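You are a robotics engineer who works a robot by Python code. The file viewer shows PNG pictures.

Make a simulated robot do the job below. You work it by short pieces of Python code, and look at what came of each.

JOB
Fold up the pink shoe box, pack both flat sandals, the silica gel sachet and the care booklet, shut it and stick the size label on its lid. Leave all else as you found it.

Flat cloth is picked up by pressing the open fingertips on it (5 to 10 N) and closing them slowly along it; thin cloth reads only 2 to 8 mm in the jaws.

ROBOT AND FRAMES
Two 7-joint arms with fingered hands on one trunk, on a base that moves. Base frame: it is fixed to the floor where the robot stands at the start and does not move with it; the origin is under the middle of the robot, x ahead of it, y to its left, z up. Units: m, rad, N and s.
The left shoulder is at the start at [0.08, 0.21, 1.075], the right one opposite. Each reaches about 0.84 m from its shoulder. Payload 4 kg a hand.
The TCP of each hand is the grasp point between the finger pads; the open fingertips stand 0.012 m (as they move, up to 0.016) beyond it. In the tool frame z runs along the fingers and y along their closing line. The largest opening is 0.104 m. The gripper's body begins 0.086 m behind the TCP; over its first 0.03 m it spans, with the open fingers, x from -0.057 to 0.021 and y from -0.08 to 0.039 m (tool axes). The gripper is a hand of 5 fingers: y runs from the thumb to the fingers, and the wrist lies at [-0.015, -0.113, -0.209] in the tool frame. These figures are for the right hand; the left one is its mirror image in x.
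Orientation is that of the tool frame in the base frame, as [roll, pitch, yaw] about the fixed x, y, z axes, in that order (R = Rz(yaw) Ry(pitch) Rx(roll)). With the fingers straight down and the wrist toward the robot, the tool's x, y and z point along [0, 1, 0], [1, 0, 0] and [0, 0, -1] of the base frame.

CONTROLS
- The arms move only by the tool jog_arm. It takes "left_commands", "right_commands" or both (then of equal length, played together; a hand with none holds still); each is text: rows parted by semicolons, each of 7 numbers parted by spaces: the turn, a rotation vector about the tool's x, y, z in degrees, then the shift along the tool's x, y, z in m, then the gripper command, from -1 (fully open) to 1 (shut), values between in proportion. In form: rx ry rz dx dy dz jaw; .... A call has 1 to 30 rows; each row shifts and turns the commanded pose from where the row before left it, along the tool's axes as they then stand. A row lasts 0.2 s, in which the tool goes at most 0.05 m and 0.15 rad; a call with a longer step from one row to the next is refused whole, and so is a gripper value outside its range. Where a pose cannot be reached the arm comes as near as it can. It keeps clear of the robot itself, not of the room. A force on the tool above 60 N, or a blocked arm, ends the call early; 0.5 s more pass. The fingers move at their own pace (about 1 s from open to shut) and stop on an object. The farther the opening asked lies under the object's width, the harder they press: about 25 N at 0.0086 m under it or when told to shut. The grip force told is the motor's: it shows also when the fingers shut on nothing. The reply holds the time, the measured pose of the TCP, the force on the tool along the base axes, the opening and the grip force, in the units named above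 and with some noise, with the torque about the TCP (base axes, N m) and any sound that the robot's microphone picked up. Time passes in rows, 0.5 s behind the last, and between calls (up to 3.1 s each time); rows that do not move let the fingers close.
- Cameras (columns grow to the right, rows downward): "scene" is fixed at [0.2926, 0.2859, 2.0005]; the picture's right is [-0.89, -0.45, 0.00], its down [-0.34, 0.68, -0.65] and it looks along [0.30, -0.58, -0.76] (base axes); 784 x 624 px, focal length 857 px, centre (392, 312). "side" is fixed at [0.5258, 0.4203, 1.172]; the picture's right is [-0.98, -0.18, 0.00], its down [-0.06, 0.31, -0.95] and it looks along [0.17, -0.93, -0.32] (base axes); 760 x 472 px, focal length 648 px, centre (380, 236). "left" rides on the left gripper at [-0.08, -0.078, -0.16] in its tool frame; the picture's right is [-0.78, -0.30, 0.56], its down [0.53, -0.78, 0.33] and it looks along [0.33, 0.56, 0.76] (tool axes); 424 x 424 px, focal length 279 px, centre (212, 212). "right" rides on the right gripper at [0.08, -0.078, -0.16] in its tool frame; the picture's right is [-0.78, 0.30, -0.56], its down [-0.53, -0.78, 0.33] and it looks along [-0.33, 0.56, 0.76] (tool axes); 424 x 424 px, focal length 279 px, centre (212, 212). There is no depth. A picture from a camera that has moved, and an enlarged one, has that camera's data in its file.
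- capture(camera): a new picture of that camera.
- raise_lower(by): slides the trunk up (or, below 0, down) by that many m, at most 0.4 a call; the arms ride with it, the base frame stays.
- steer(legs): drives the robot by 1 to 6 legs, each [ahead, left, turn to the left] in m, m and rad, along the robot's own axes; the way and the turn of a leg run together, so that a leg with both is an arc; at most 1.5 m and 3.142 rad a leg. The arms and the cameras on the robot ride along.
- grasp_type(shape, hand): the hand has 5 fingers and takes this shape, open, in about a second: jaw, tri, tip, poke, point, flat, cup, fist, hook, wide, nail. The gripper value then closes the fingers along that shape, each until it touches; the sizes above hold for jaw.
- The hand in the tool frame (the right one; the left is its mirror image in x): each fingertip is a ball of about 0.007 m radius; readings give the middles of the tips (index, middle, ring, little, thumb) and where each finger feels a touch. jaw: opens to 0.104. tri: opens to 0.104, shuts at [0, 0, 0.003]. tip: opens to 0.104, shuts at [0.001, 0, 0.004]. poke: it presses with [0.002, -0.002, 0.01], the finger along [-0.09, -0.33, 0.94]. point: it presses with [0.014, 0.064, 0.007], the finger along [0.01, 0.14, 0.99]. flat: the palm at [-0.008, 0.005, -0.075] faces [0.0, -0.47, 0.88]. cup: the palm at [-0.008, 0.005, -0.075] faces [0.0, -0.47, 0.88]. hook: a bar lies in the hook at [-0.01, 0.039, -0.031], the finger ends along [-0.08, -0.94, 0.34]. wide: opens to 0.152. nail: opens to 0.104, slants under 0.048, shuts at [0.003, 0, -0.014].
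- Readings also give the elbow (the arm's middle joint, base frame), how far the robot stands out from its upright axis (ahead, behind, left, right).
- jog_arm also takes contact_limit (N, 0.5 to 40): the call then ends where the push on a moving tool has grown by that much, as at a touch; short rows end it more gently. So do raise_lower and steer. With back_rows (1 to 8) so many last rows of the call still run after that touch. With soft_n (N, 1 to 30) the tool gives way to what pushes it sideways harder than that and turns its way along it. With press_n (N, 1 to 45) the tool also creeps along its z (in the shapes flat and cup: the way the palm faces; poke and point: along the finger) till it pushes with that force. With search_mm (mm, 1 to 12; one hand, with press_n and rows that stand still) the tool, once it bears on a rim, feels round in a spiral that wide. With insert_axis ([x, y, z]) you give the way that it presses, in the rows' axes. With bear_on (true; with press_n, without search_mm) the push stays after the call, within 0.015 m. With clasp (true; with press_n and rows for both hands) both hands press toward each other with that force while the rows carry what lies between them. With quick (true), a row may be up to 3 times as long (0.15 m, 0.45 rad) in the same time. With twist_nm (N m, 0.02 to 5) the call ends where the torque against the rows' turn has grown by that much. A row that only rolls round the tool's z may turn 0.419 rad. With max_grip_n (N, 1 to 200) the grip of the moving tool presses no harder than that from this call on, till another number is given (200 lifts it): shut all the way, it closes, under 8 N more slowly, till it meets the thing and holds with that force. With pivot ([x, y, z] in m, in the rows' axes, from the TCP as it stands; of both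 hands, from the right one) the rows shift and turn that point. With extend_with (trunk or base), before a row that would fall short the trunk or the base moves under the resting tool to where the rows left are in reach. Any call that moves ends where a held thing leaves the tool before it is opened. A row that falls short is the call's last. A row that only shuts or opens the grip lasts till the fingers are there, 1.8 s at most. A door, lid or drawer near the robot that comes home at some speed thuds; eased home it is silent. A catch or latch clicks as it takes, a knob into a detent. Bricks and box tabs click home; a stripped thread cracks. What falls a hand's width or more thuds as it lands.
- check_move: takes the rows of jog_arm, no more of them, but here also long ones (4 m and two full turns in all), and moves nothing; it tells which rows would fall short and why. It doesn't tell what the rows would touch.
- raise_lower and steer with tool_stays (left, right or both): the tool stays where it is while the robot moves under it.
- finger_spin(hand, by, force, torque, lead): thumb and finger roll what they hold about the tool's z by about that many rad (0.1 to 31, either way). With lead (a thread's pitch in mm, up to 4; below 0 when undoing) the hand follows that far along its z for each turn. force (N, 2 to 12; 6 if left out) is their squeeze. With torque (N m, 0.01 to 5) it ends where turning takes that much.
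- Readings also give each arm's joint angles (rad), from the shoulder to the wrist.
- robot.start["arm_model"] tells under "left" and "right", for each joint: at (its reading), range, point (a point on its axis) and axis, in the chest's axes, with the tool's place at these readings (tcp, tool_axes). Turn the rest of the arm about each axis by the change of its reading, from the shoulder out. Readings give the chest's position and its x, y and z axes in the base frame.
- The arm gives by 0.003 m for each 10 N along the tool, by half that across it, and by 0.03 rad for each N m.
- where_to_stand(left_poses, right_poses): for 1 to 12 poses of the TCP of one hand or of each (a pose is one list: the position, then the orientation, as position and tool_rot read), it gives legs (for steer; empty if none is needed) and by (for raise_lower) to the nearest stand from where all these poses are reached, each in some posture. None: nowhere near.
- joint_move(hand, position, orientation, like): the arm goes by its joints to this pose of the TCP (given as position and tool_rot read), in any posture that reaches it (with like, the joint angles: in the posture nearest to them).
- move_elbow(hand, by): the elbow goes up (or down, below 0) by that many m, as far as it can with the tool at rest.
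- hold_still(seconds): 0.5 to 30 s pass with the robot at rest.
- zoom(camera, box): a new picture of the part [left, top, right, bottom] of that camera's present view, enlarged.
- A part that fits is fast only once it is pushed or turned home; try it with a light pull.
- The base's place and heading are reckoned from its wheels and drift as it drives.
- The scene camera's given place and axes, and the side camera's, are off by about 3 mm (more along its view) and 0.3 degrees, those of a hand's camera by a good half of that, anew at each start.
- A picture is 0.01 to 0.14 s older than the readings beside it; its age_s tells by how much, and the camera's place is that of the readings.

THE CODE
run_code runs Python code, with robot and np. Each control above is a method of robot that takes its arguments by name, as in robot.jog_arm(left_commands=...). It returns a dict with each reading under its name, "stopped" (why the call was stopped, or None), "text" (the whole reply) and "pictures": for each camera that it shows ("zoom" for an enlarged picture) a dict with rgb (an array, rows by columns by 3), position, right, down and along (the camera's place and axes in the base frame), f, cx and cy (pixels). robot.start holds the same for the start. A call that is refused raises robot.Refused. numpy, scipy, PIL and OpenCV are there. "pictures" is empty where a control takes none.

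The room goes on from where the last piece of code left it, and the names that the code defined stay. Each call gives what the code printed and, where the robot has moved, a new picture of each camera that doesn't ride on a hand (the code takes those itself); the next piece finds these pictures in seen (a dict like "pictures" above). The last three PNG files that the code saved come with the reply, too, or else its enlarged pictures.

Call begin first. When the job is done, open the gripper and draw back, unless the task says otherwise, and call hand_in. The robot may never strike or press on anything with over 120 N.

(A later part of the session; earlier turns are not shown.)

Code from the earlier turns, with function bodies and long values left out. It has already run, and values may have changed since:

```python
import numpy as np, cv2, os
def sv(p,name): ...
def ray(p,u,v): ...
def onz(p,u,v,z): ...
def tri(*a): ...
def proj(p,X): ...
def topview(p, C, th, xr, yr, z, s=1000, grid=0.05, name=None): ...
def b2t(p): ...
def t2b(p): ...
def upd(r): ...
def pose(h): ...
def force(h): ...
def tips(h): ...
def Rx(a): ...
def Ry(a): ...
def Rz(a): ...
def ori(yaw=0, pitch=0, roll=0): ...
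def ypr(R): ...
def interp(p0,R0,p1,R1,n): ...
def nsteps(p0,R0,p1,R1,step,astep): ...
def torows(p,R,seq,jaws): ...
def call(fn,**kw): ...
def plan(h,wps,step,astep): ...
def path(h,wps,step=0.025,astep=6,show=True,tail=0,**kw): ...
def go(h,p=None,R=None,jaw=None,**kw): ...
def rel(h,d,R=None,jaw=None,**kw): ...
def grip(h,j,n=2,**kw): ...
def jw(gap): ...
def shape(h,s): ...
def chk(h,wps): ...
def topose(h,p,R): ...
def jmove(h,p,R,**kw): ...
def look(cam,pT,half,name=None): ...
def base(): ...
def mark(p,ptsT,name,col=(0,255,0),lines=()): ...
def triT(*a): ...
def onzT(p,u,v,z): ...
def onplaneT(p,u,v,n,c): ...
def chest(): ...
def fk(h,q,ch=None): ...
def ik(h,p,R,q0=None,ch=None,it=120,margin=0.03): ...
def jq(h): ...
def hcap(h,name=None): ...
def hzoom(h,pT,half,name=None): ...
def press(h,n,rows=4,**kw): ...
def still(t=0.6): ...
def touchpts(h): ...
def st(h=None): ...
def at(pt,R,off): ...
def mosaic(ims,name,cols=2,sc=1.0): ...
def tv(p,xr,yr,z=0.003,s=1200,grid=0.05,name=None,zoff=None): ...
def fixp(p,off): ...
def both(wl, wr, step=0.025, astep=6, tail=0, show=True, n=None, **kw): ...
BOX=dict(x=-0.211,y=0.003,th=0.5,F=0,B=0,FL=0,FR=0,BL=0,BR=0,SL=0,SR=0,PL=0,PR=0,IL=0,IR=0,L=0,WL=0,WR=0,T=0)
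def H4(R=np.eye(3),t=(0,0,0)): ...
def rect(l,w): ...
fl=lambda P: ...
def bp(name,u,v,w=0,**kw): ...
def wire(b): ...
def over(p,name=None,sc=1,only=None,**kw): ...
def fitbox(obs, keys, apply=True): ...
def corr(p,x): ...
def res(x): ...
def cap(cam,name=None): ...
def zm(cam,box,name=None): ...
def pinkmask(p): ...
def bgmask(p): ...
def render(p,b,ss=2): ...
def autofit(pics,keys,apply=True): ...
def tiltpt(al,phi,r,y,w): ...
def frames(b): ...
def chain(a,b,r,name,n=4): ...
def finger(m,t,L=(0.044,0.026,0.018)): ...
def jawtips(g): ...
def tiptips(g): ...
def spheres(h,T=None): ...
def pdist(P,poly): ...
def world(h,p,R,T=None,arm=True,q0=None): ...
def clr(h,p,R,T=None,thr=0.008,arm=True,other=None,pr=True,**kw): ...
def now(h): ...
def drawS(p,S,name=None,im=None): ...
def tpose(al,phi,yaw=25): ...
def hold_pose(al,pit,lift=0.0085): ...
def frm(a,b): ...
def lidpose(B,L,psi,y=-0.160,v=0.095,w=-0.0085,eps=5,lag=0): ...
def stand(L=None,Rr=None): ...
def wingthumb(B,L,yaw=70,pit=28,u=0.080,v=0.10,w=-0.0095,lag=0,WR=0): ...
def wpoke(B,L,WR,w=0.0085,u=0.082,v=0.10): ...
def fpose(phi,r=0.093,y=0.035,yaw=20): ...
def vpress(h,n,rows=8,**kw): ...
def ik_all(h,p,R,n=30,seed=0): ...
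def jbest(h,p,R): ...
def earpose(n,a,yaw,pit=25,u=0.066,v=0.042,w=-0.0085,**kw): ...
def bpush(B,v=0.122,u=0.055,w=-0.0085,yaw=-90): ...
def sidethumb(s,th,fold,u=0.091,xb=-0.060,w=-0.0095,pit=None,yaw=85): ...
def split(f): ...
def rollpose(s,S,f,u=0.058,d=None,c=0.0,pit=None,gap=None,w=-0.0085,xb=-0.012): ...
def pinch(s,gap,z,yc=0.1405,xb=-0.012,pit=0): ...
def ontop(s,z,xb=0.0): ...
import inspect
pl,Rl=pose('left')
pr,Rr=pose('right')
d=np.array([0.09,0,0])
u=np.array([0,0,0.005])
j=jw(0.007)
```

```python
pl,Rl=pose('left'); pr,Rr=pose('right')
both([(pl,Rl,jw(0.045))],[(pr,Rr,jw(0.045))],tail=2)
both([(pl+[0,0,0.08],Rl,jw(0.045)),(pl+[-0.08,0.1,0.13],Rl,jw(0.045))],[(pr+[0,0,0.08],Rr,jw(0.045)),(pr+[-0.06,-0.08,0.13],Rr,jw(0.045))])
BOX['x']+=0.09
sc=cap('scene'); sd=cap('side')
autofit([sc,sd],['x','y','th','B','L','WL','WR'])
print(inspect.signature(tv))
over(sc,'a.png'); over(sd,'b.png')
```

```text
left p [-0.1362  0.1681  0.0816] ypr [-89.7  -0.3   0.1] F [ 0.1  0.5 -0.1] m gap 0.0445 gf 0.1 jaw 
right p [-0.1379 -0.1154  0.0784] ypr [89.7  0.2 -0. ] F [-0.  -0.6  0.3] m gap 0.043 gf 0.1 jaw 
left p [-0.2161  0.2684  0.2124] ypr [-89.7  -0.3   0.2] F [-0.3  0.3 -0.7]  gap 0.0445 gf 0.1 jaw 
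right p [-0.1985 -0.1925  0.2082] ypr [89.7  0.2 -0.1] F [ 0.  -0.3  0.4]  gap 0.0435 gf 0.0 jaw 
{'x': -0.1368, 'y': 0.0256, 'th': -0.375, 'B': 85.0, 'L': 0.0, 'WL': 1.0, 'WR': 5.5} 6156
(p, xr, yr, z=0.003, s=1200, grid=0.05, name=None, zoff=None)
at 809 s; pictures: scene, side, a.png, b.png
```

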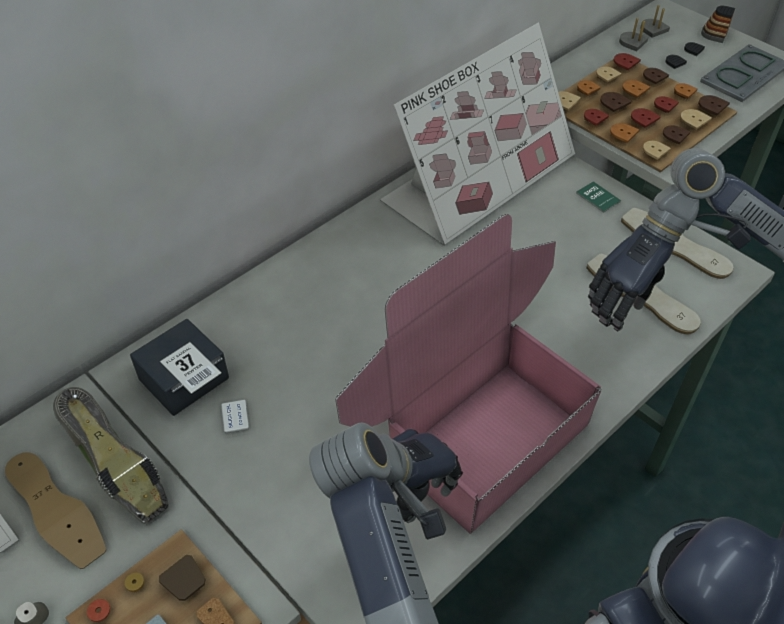

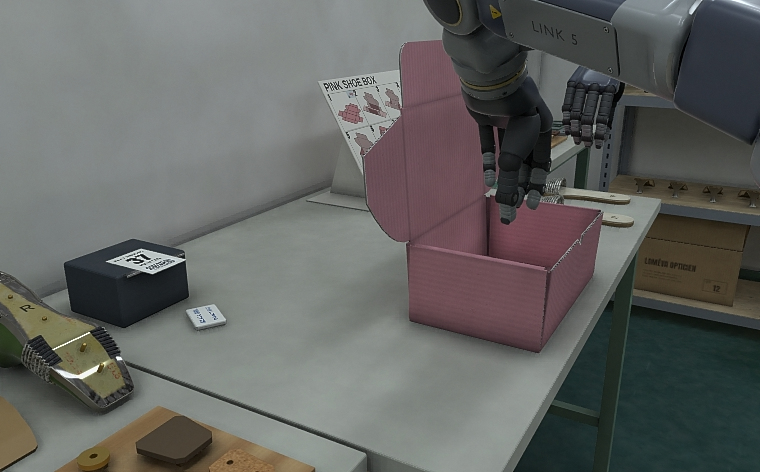

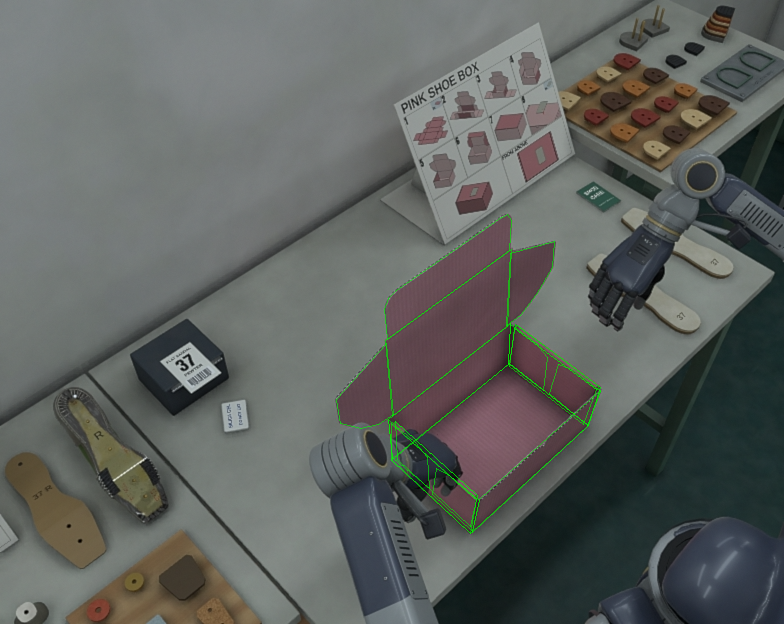

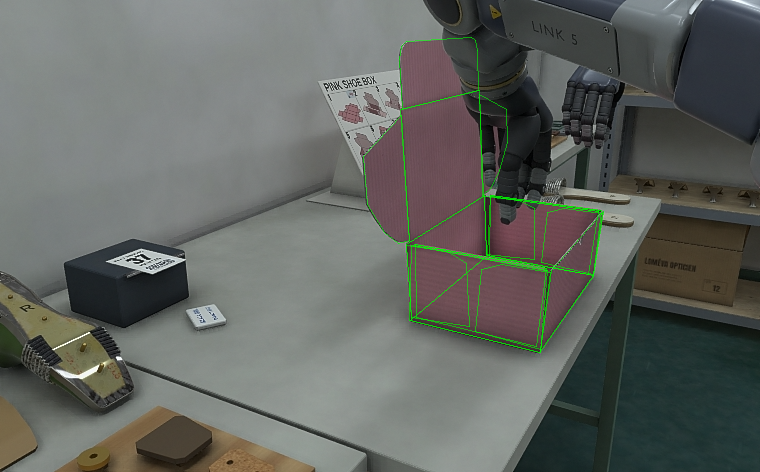

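```python
print(base())
go('left',np.array([-0.33,0.33,0.24]),ori(-45,0),jw(0.045))
go('right',np.array([-0.28,-0.25,0.24]),ori(45,0),-1)
r=call('steer',legs=[[0.03,-0.17,0]])
print(base()); st('left'); st('right')
a=look('scene',(-0.05,-0.51,0.0),0.22,'a.png')
t=tv(a,(-0.28,0.18),(-0.68,-0.34),z=0.012,s=1800,grid=0.02,name='b.png')
c=look('side',(-0.1,-0.5,0.02),0.2,'c.png')
```

```text
(array([-0.6278,  0.0153]), np.float64(-0.14830853757120935), 1.1905)
left p [-0.3297  0.3319  0.242 ] ypr [-44.7   0.    0.2] F [ 0.2  0.2 -0.4]  gap 0.0445 gf 0.0 jaw 
right p [-0.2809 -0.2496  0.2387] ypr [45.   0.1 -0.2] F [0.3 0.2 1.2]  gap 0.1037 gf 0.0 jaw 
(array([-0.5971, -0.1533]), np.float64(-0.09101275805812697), 1.1918)
left p [-0.2966  0.16    0.24  ] ypr [-45.1  -0.1   0.2] F [-0.5 -0.1 -0.3]  gap 0.0445 gf 0.1 jaw 
right p [-0.2497 -0.4235  0.2395] ypr [45.   0.1 -0.1] F [0.1 0.3 0.9]  gap 0.1037 gf 0.1 jaw
at 815 s; pictures: scene, side, a.png, b.png, c.png
```

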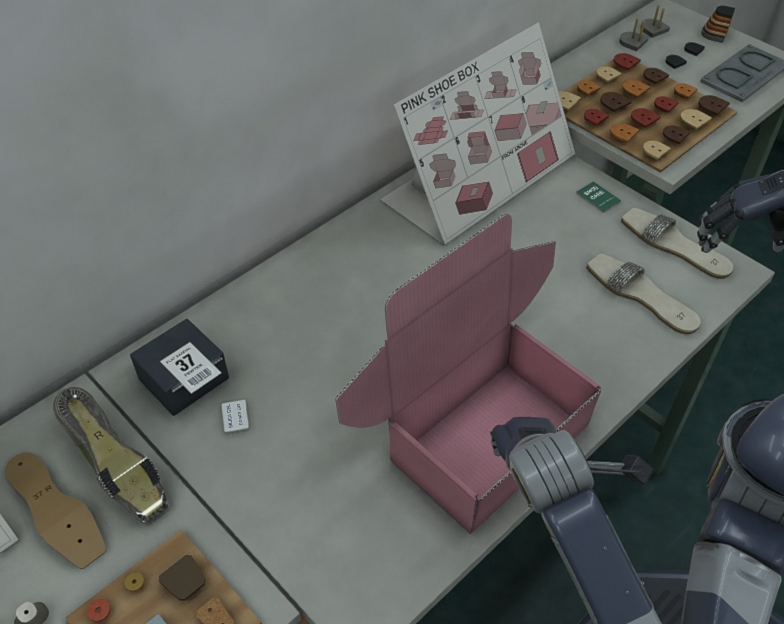

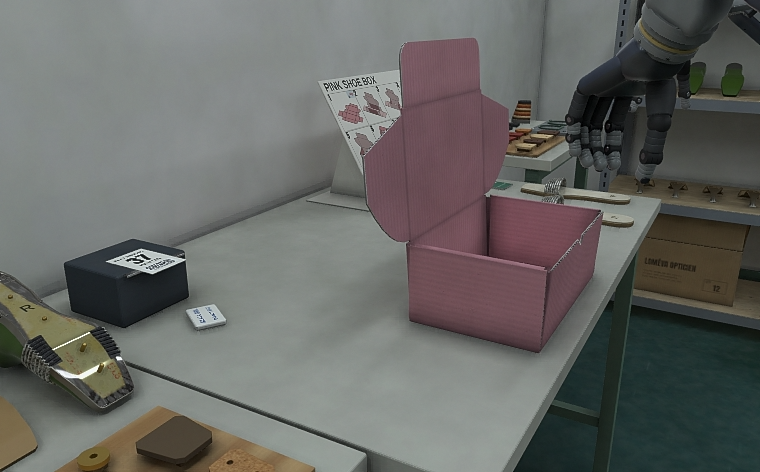

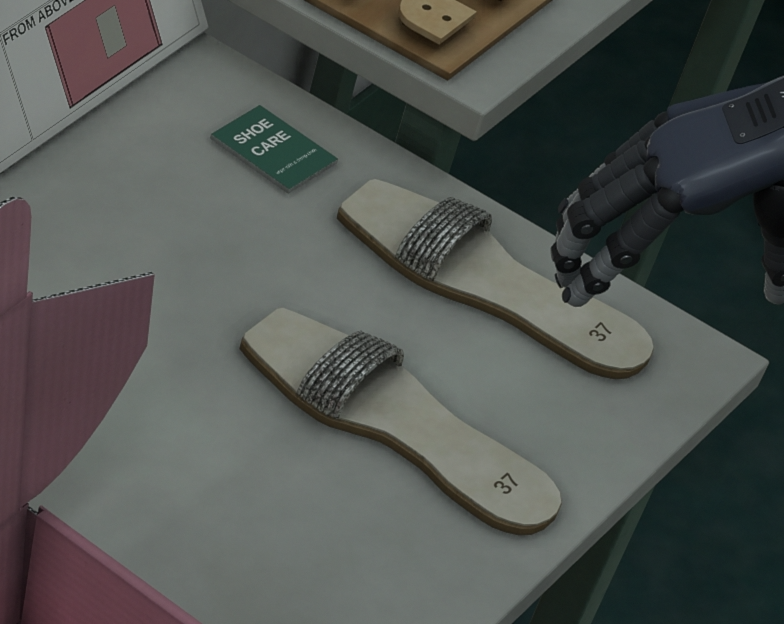

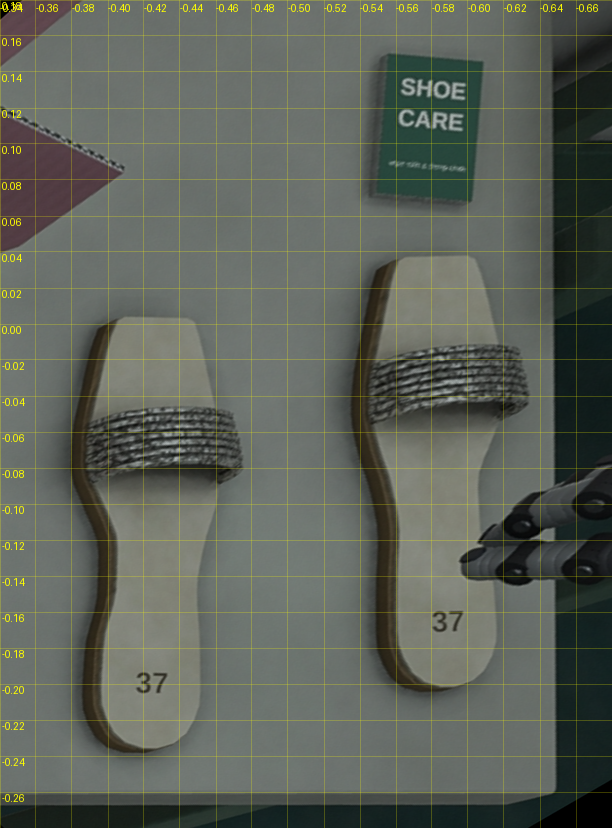

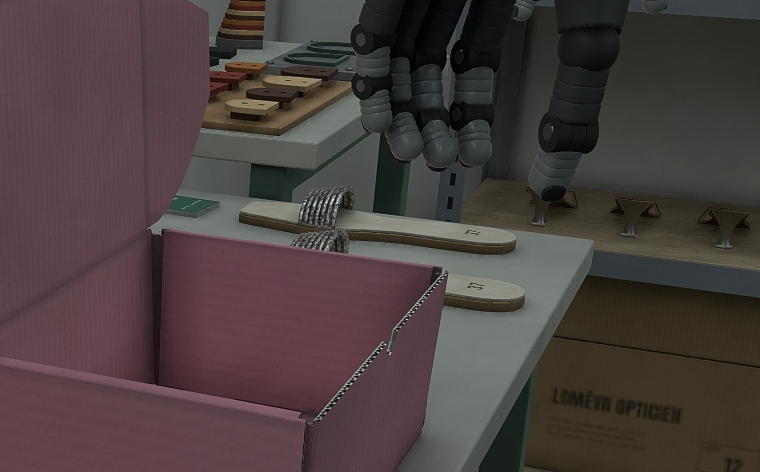

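```python
go('right',np.array([-0.125,-0.428,0.12]),ori(90,0),jw(0.08))
h=hcap('right','a.png')
t=tv(h,(-0.28,0.18),(-0.68,-0.34),z=0.012,s=1800,grid=0.02,name='b.png')
print(jq('right'))
for pt,R in [((-0.125,-0.428,0.01),ori(90,0)),((-0.1,0.026,0.2),ori(0,5)),((-0.1,0.026,0.015),ori(0,5))]:
    print(chk('right',[(np.array(pt),R,0)])['text'][:50])
```

```text
right p [-0.1256 -0.4261  0.1215] ypr [89.9 -0.4  0. ] F [ 1.1 -0.1 -0.1]  gap 0.0815 gf 0.0 jaw 
[ 1.016  1.098 -1.196  1.262  1.635 -1.648 -1.388]
every row is in reach
right fingertips at the last pose, as now bent (base frame): [[0.362, -0.864, 0.784], [0.377, -0.871, 0.784], [0.393, -0.876, 0.787], [0.406, -0.882, 0.802], [0.335, -0.956, 0.784]]
every row is in reach
right fingertips at the last
every row is in reach
right fingertips at the last pose, as now bent (base frame): [[0.574, -0.504, 0.98], [0.566, -0.519, 0.979], [0.561, -0.535, 0.982], [0.554, -0.548, 0.997], [0.481, -0.477, 0.972]]
every row is in reach
right fingertips at the last
every row is in reach
right fingertips at the last pose, as now bent (base frame): [[0.574, -0.503, 0.794], [0.567, -0.518, 0.794], [0.562, -0.535, 0.797], [0.555, -0.547, 0.812], [0.482, -0.477, 0.787]]
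every row is in reach
right fingertips at the last
at 817 s; pictures: scene, side, a.png, b.png
```

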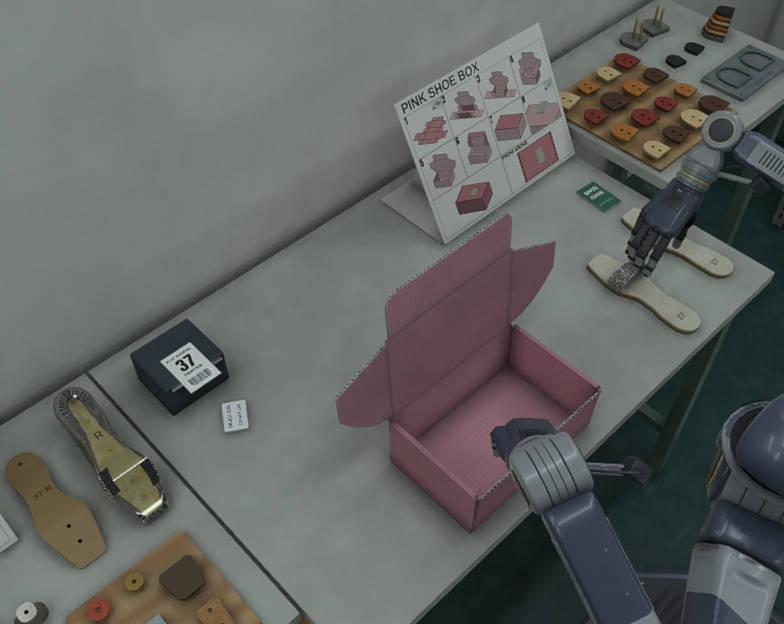

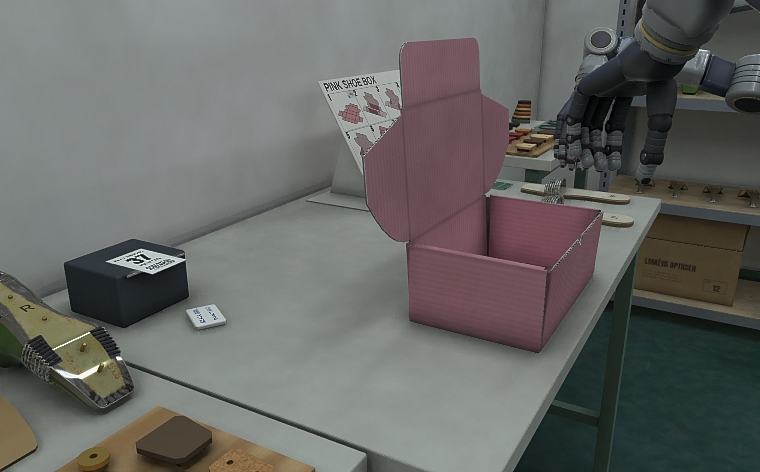

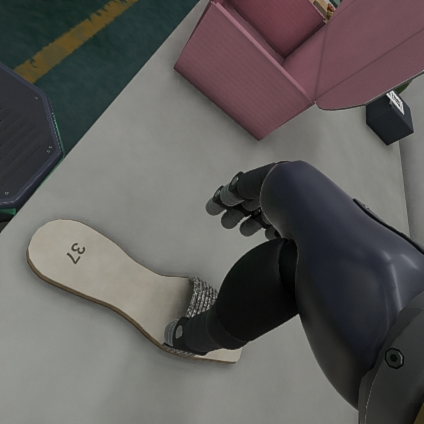

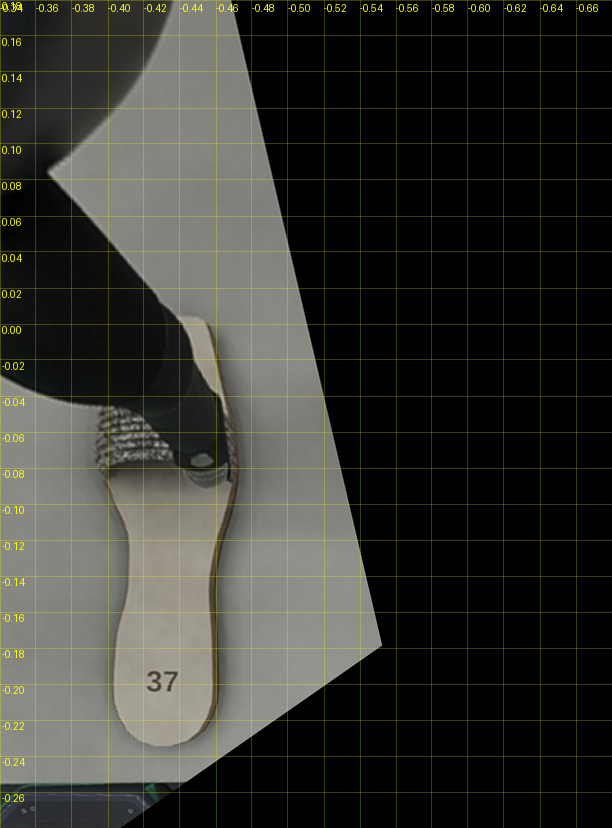

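```python
R=ori(90,0)
go('right',np.array([-0.133,-0.434,0.05]),R,jw(0.066))
r=go('right',np.array([-0.133,-0.434,0.006]),R,jw(0.066),step=0.005,contact_limit=2.5)
print(tips('right'))
h=hcap('right','a.png')
c=look('side',(-0.13,-0.43,0.02),0.12,'c.png')
```

```text
right p [-0.1309 -0.4324  0.0499] ypr [89.9  0.  -0.1] F [-0.   0.4  0.2]  gap 0.0641 gf 0.0 jaw 
  >> stopped in row 9 (right hand): the force on the tool changed by as much as was asked; the commanded pose now lies on the row's line, as far along as the tool got
right p [-0.1349 -0.4363  0.0127] ypr [89.9  0.1 -0.1] F [ 1.  -0.3  1.4]  gap 0.0646 gf 0.1 jaw {'M': array([-0.1279, -0.3972,  0.001 ])}
[[-0.1412 -0.3967  0.009 ]
 [-0.124  -0.3961  0.0094]
 [-0.1075 -0.3955  0.0119]
 [-0.0927 -0.3944  0.0244]
 [-0.1353 -0.4778  0.0102]]
at 821 s; pictures: scene, side, a.png, c.png
```

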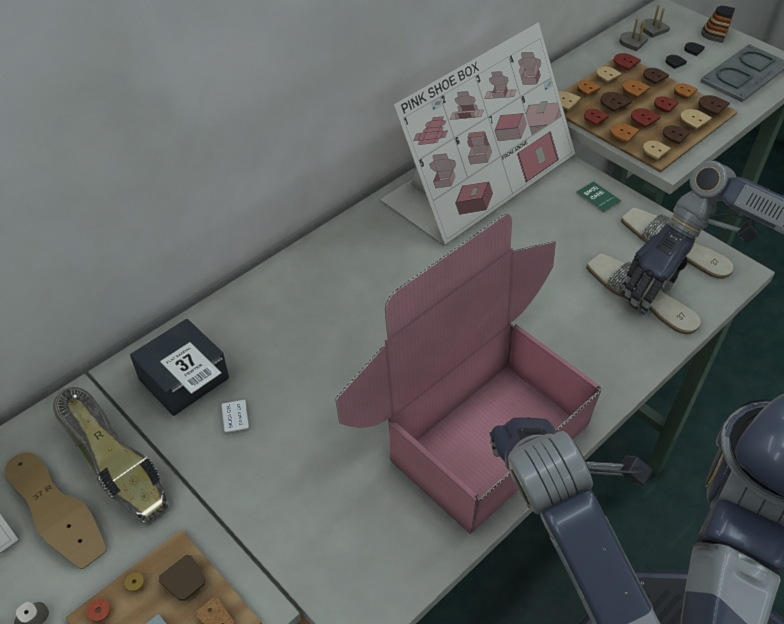

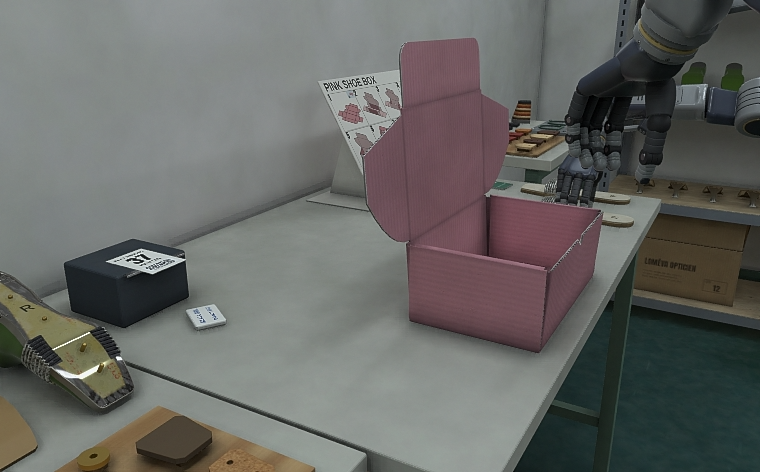

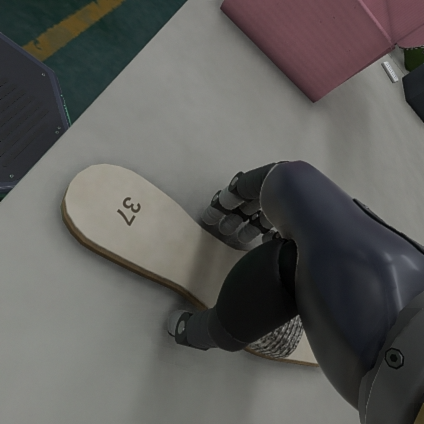

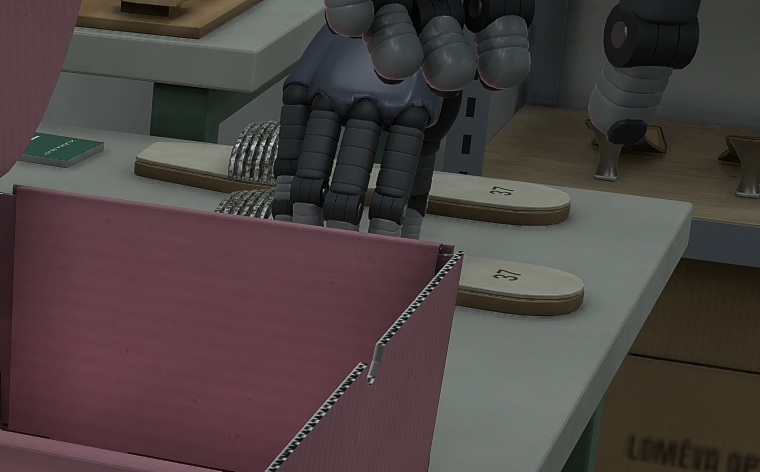

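```python
go('right',np.array([-0.134,-0.434,0.0135]),R,jw(0.056),step=0.003)
r=grip('right',1,3,max_grip_n=15)
print(r['right_touch'])
rel('right',np.array([0,0,0.03]),step=0.008,tail=3)
h=hcap('right','a.png')
c=look('side',(-0.13,-0.43,0.04),0.16,'c.png')
```

```text
right p [-0.1335 -0.434   0.013 ] ypr [89.9  0.  -0.1] F [ 0.2 -0.7 -0.3]  gap 0.0571 gf 4.8 jaw {'I': array([-0.1393, -0.4058,  0.0094]), 'R': array([-0.1032, -0.4033,  0.0113]), 'T': array([-0.1337, -0.463 ,  0.0102])}
right p [-0.1335 -0.434   0.0131] ypr [89.9  0.  -0.1] F [-0.  -0.2 -0.3] m gap 0.0512 gf 15.0 jaw {'I': array([-0.1392, -0.4049,  0.0088]), 'M': array([-0.1236, -0.4076,  0.0095]), 'R': array([-0.1049, -0.4024,  0.0116]), 'T': array([-0.1332, -0.4617,  0.0098])}
[[0.0057, 0.0291, 0.0043], [-0.0099, 0.0264, 0.0036], [-0.0286, 0.0317, 0.0016], None, [-0.0003, -0.0277, 0.0033]]
right p [-0.1322 -0.4337  0.044 ] ypr [89.9  0.  -0. ] F [ 0.1  0.3 -1.3] m gap 0.0505 gf 14.7 jaw {'I': array([-0.1382, -0.404 ,  0.0408]), 'M': array([-0.1227, -0.4055,  0.0391]), 'R': array([-0.1042, -0.4024,  0.0382]), 'T': array([-0.1328, -0.4615,  0.0412])}
at 824 s; pictures: scene, side, a.png, c.png
```

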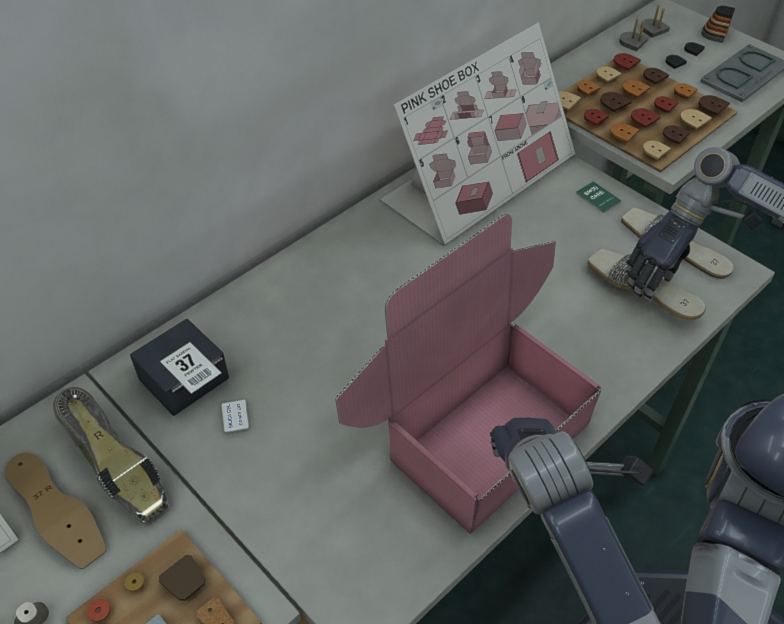

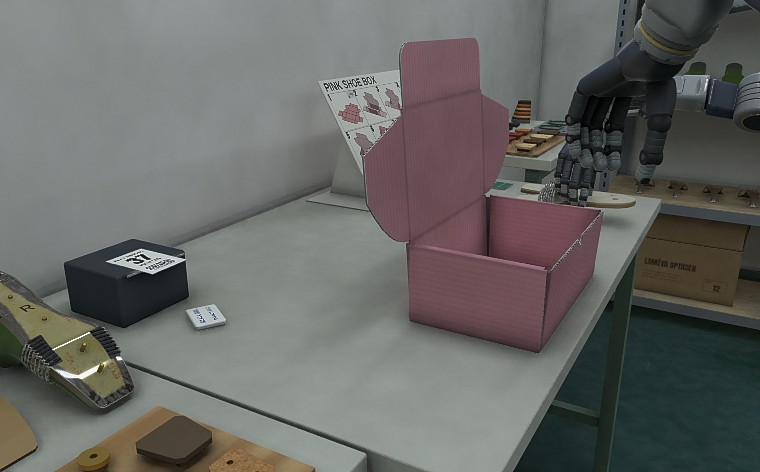

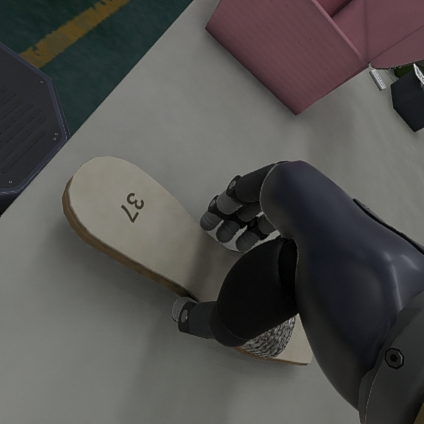

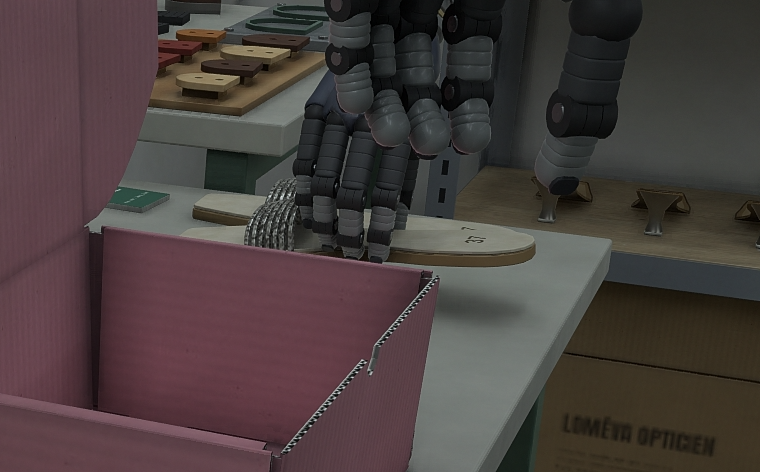

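```python
r=call('hold_still',seconds=1.5); print(r['right_mean force'], r['right_moment'], r['right_touch'])
go('right',np.array([-0.1335,-0.434,0.0135]),R,1,step=0.005,contact_limit=4)
grip('right',jw(0.074),3)
r=call('hold_still',seconds=1); print(r['right_mean force'], r['right_moment'])
rel('right',np.array([0,0,0.003]))
go('right',np.array([-0.119,-0.434,0.015]),R,jw(0.074),step=0.005)
h=hcap('right','a.png')
t=tv(h,(-0.28,0.06),(-0.54,-0.34),z=0.012,s=1800,grid=0.02,name='b.png')
```

```text
[0.0, -0.01, -1.51] [-0.04, 0.03, 0.01] [[0.0058, 0.03, 0.0032], [-0.0101, 0.0276, 0.004], [-0.0289, 0.0308, 0.006], None, [-0.0011, -0.0275, 0.003]]
  >> stopped in row 7 (right hand): the force on the tool changed by as much as was asked; the commanded pose now lies on the row's line, as far along as the tool got
right p [-0.1329 -0.4352  0.0152] ypr [90.5  0.4 -0.5] F [-0.2  0.5  1.4]  gap 0.0496 gf 15.0 jaw {'I': array([-0.1387, -0.4053,  0.0118]), 'M': array([-0.1229, -0.4073,  0.0114]), 'R': array([-0.1054, -0.4044,  0.0106]), 'T': array([-0.1326, -0.4625,  0.0125])}
right p [-0.1332 -0.4356  0.0148] ypr [90.3  0.1  0.2] F [-0.2  0.1  0.5] m gap 0.0779 gf 0.1 jaw 
[-0.46, 0.24, -0.06] [0.0, -0.03, 0.01]
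right p [-0.1337 -0.4355  0.0197] ypr [90.3  0.1  0.2] F [-0.1  0.5  1. ]  gap 0.0779 gf 0.0 jaw 
right p [-0.1201 -0.4325  0.0143] ypr [89.9  0.1  0.3] F [0.8 0.2 0.7]  gap 0.0779 gf 0.1 jaw
at 832 s; pictures: scene, side, a.png, b.png
```

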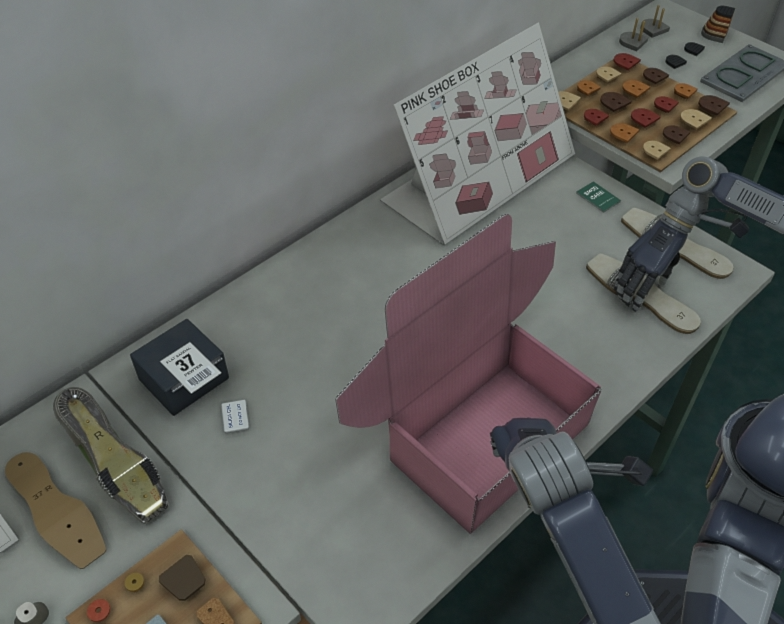

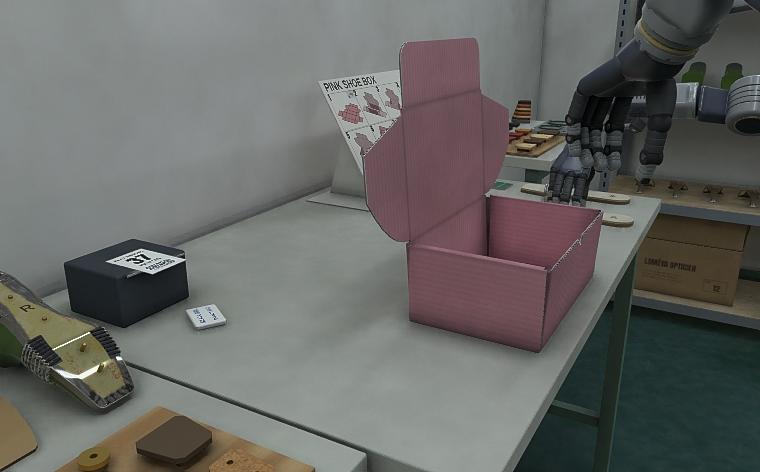

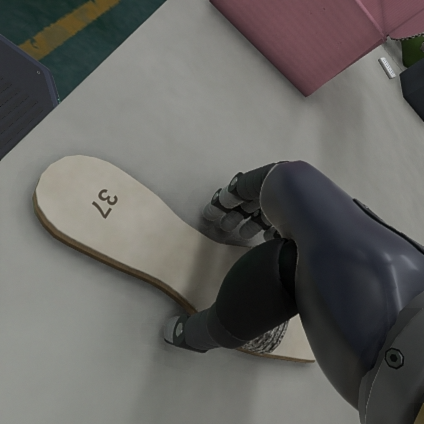

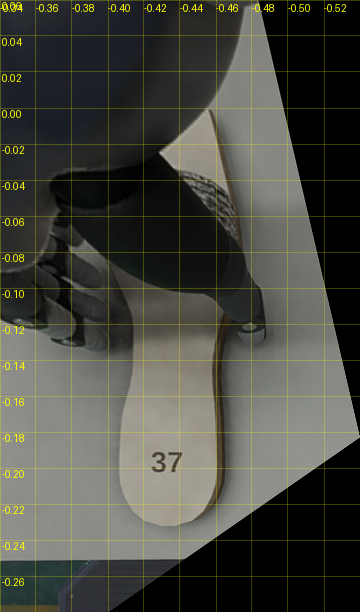

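```python
go('right',np.array([-0.113,-0.4345,0.0128]),R,jw(0.074),step=0.004)
r=grip('right',1,3,max_grip_n=22)
rel('right',np.array([0,0,0.03]),step=0.008,tail=3)
r=call('hold_still',seconds=1.5); print(r['right_mean force'], r['right_moment'], r['right_touch'])
h=hcap('right','a.png')
c=look('side',(-0.13,-0.43,0.04),0.16,'c.png')
```

```text
right p [-0.1117 -0.4346  0.0132] ypr [89.9 -0.1 -0.1] F [-0.4 -0.1  1. ]  gap 0.0779 gf 0.2 jaw {'R': array([-0.082 , -0.3953,  0.0123])}
right p [-0.1115 -0.4346  0.013 ] ypr [89.8 -0.3 -0.1] F [-0.   0.5  0.6] m gap 0.0577 gf 22.0 jaw {'I': array([-0.1172, -0.4126,  0.0086]), 'M': array([-0.1003, -0.4033,  0.006 ]), 'T': array([-0.1115, -0.4695,  0.009 ])}
right p [-0.1119 -0.4356  0.0439] ypr [89.8 -0.1 -0.1] F [-0.  -0.3 -1.3] m gap 0.0501 gf 21.8 jaw {'I': array([-0.1168, -0.4137,  0.0394]), 'M': array([-0.0983, -0.4082,  0.0399]), 'R': array([-0.0827, -0.4006,  0.0429]), 'T': array([-0.1104, -0.4692,  0.0413])}
[-0.05, 0.16, -1.44] [0.03, 0.01, 0.0] [[0.0055, 0.0219, 0.0047], [-0.013, 0.0275, 0.0039], [-0.0285, 0.0344, 0.0004], None, [-0.0009, -0.0349, 0.0025]]
at 838 s; pictures: scene, side, a.png, c.png
```

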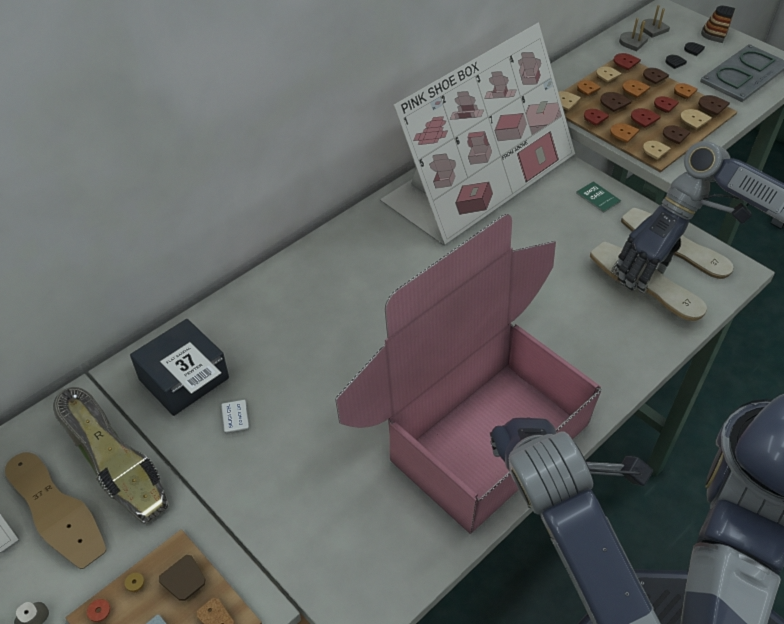

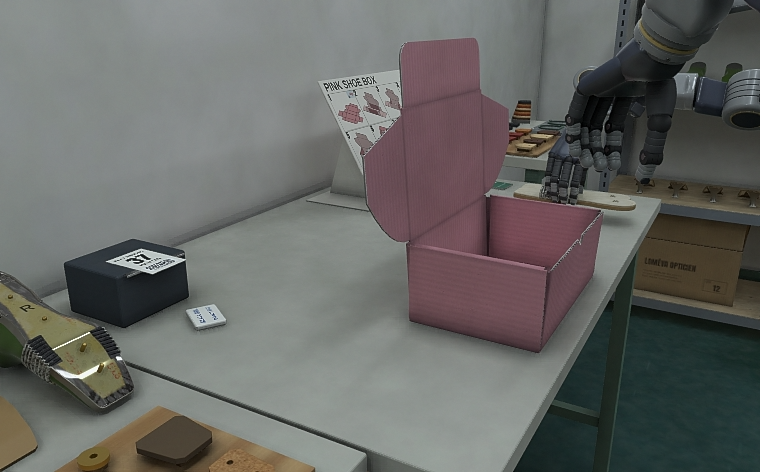

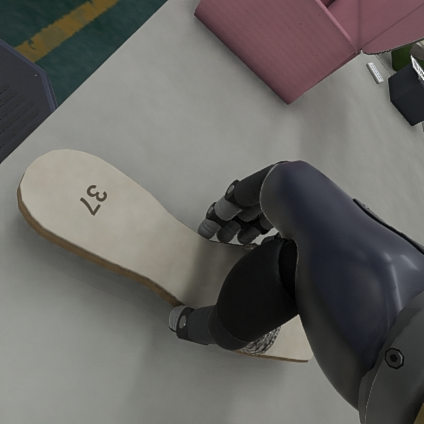

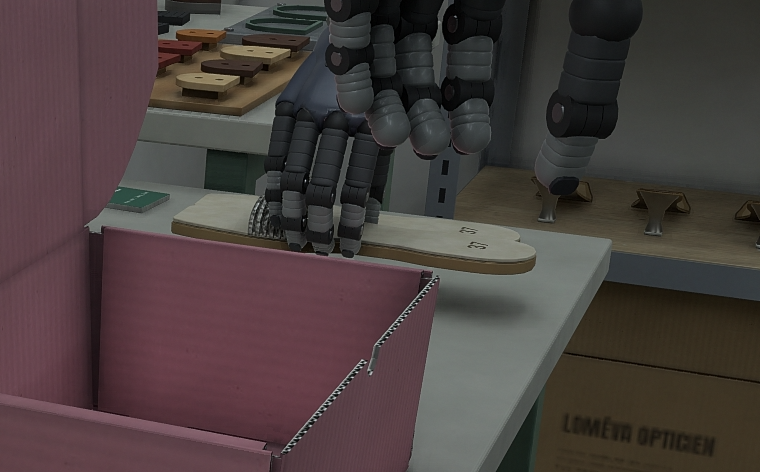

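```python
a=look('scene',(-0.11,-0.43,0.04),0.16)
t1=tv(h,(-0.26,0.04),(-0.52,-0.36),z=0.044,s=2000,grid=0.02)
t2=tv(a,(-0.26,0.04),(-0.52,-0.36),z=0.044,s=2000,grid=0.02)
mosaic([t1,t2],'a.png',2,1)
# box corners seen from hand cam
for uv in [(291,104),(195,15)]: print(onzT(h,*uv,0.0))
print(bp('base',0.0885,-0.1435,0),bp('base',-0.0885,-0.1435,0))
for xb in (0.03,0.04,0.045):
  for pit in (0,5,10):
    p=bp('base',xb,0,0.016); print(xb,pit); clr('right',p,ori(0,pit),now('right')[2] if False else jawtips(0.062))
```

```text
[-0.0454 -0.1142  0.    ]
[-0.2249 -0.1228  0.    ]
[-0.0492 -0.1185  0.0015] [-0.2262 -0.1173  0.0015]
0.03 0
r [-0.107  0.025  0.018] [ 0. -0.  0.] M3/base:4 I3/base:4 T3/base:4 R2/B:4 R1/B:5 R3/B:5 I2/B:6 M3/table:7 I1/B:7 T3/table:7
0.03 5
r [-0.107  0.025  0.018] [0. 5. 0.] T3/base:1 T3/table:4 R2/B:6 M3/base:7 R3/B:7 I3/base:7 I2/B:8
0.03 10
r [-0.107  0.025  0.018] [ 0. 10.  0.] T3/base:-3 T3/table:0
0.04 0
r [-0.097  0.025  0.018] [ 0. -0.  0.] R2/B:-6 R1/B:-5 R3/B:-5 I2/B:-4 I1/B:-3 I3/B:-3 L2/B:-2 M2/B:-2 L3/B:-1 M3/B:-1
0.04 5
r [-0.097  0.025  0.018] [0. 5. 0.] R2/B:-4 R3/B:-3 I2/B:-2 I3/B:-1 R1/B:-1 M2/B:-0 T3/base:1 M3/B:1 L2/B:1 I1/B:1
0.04 10
r [-0.097  0.025  0.018] [ 0. 10.  0.] T3/base:-3 R2/B:-2 R3/B:-1 I2/B:-0 T3/table:0 I3/B:1 M2/B:2 M3/B:3 R1/B:4 L2/B:4
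0.045 0
r [-0.092  0.025  0.018] [ 0. -0.  0.] R1/B:-10 R2/B:-9 I2/B:-9 I1/B:-8 I3/B:-8 R3/B:-7 L2/B:-7 M2/B:-7 L3/B:-6 M3/B:-6
0.045 5
r [-0.092  0.025  0.018] [0. 5. 0.] R2/B:-9 R3/B:-8 I2/B:-7 I3/B:-6 R1/B:-6 M2/B:-5 M3/B:-4 L2/B:-4 I1/B:-4 L3/B:-3
0.045 10
r [-0.092  0.025  0.018] [ 0. 10.  0.] R2/B:-6 R3/B:-5 I2/B:-5 I3/B:-4 M2/B:-3 T3/base:-3 M3/B:-2 R1/B:-1 L2/B:-1 I1/B:0
at 838 s; pictures: a.png
```

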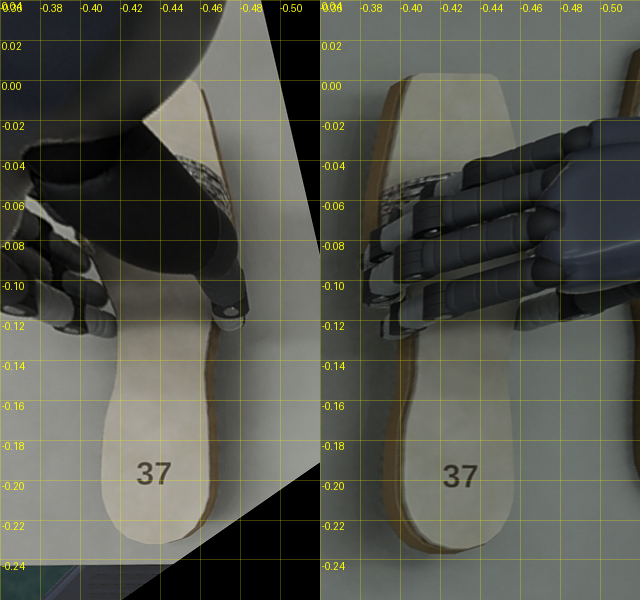

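```python
go('left',np.array([-0.33,0.30,0.22]),ori(-20,0))
path('right',[(np.array([-0.12,-0.435,0.17]),ori(90,0),1),(np.array([-0.17,-0.38,0.175]),ori(0,5),1),(np.array([-0.15,0.026,0.175]),ori(0,10),1)],step=0.02,astep=5,tail=2)
h=hcap('right','a.png')
over(h,'b.png',sc=2)
a=look('scene',(-0.137,0.026,0.1),0.2,'c.png')
```

```text
left p [-0.3305  0.3013  0.2189] ypr [-19.8  -0.1  -0.1] F [-0.3  0.5 -0.7]  gap 0.0445 gf 0.0 jaw 
right p [-0.1547  0.0248  0.174 ] ypr [ 0.  10.1  0.2] F [ 0.1  0.5 -1.7] m gap 0.049 gf 21.5 jaw {'I': array([-0.133 ,  0.0311,  0.1745]), 'M': array([-0.1264,  0.0124,  0.1751]), 'R': array([-0.1199, -0.0041,  0.1784]), 'L': array([-0.1254, -0.0173,  0.1885]), 'T': array([-0.1873,  0.0237,  0.1644])}
at 851 s; pictures: scene, side, a.png, b.png, c.png
```

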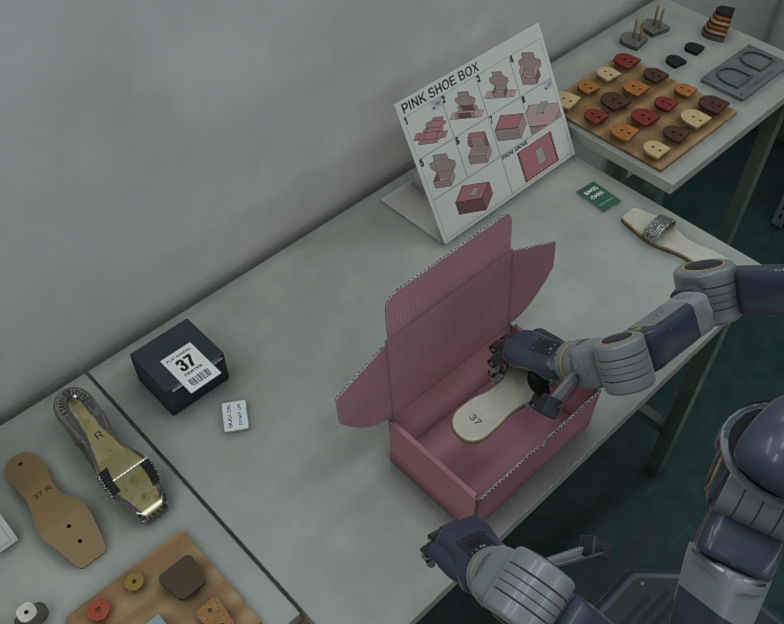

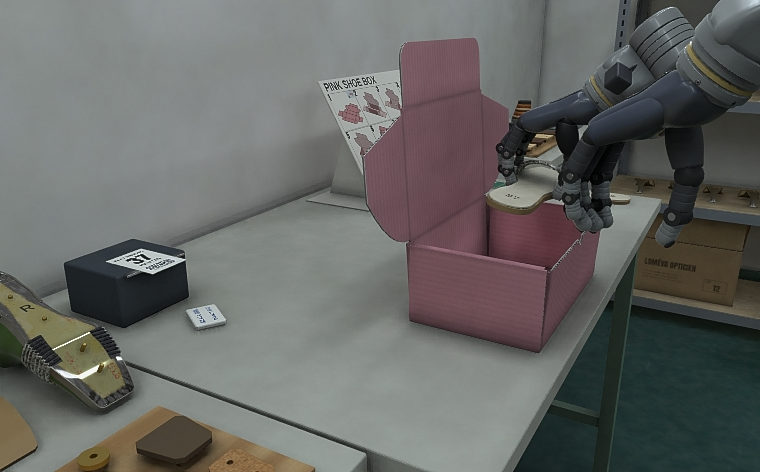

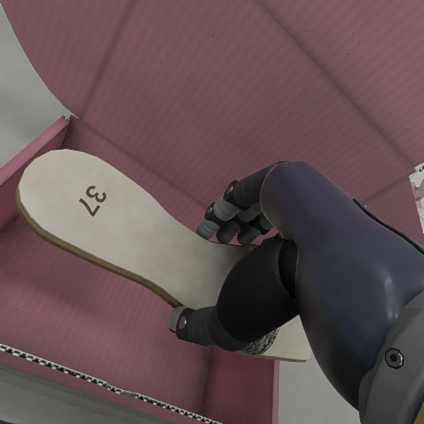

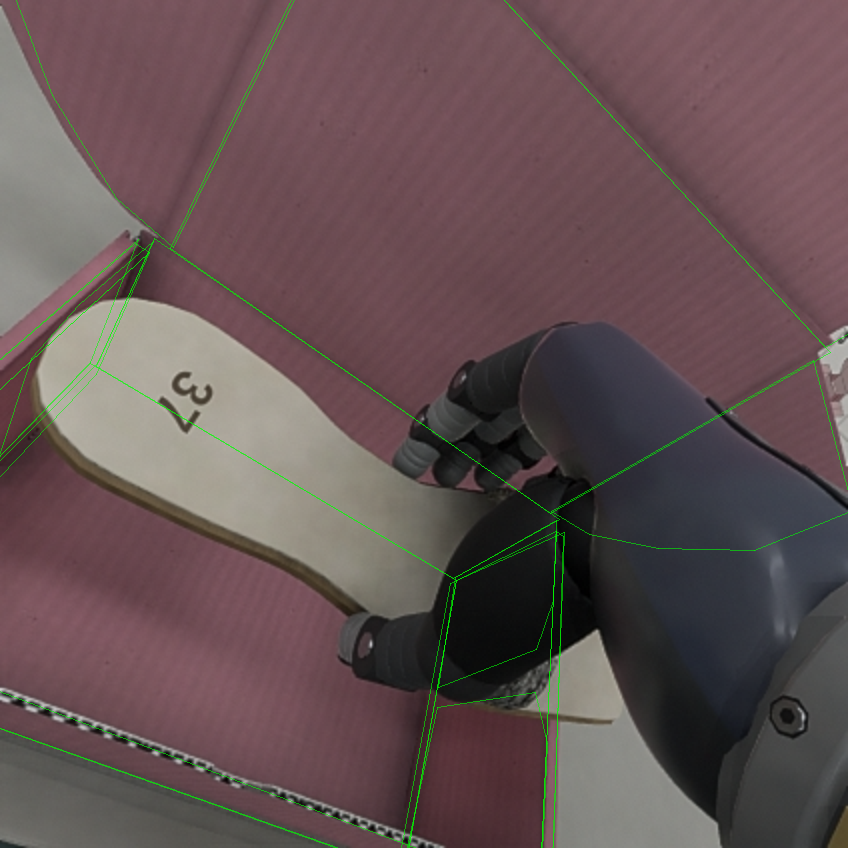

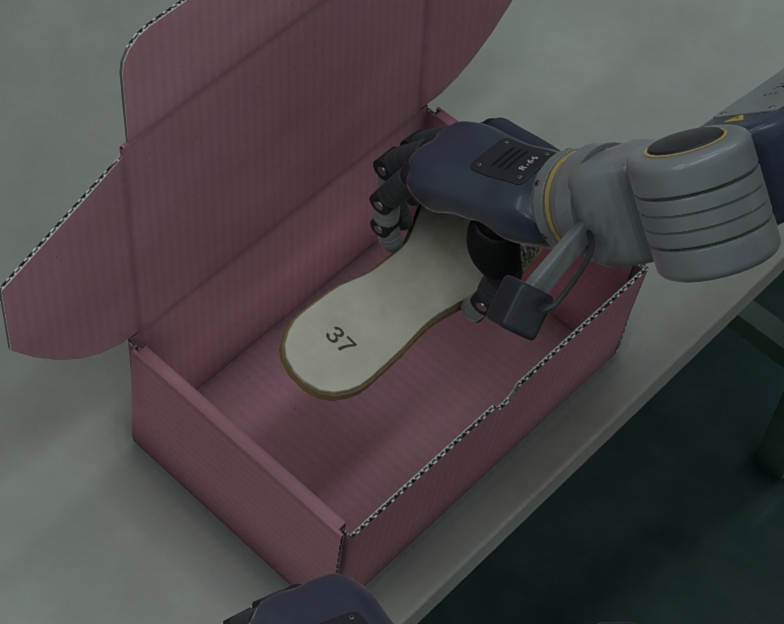

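```python
R=Rz(BOX['th'])@ori(0,10)
go('right',np.array([-0.105,0.0255,0.13]),R,1,step=0.015)
r=go('right',np.array([-0.101,0.0255,0.05]),R,1,step=0.01,contact_limit=2)
h=hcap('right','a.png')
a=look('scene',(-0.137,0.026,0.05),0.2,'c.png')
```

```text
right p [-0.1053  0.0267  0.1313] ypr [ 0.3 10.2 -0.3] F [-0.5 -0.2 -2.4]  gap 0.049 gf 22.0 jaw {'I': array([-0.0827,  0.033 ,  0.131 ]), 'M': array([-0.0772,  0.0146,  0.1332]), 'R': array([-0.0716, -0.0019,  0.1355]), 'L': array([-0.0757, -0.015 ,  0.1458]), 'T': array([-0.138 ,  0.0249,  0.1221])}
right p [-0.0996  0.0261  0.0498] ypr [-0.9 10.2  0.3] F [-0.2  0.2 -0.7]  gap 0.0496 gf 21.7 jaw {'I': array([-0.0775,  0.0326,  0.0502]), 'M': array([-0.0716,  0.0135,  0.0512]), 'R': array([-0.0667, -0.0039,  0.0543]), 'L': array([-0.0719, -0.0166,  0.0653]), 'T': array([-0.1327,  0.0262,  0.0408])}
at 856 s; pictures: scene, side, a.png, c.png
```

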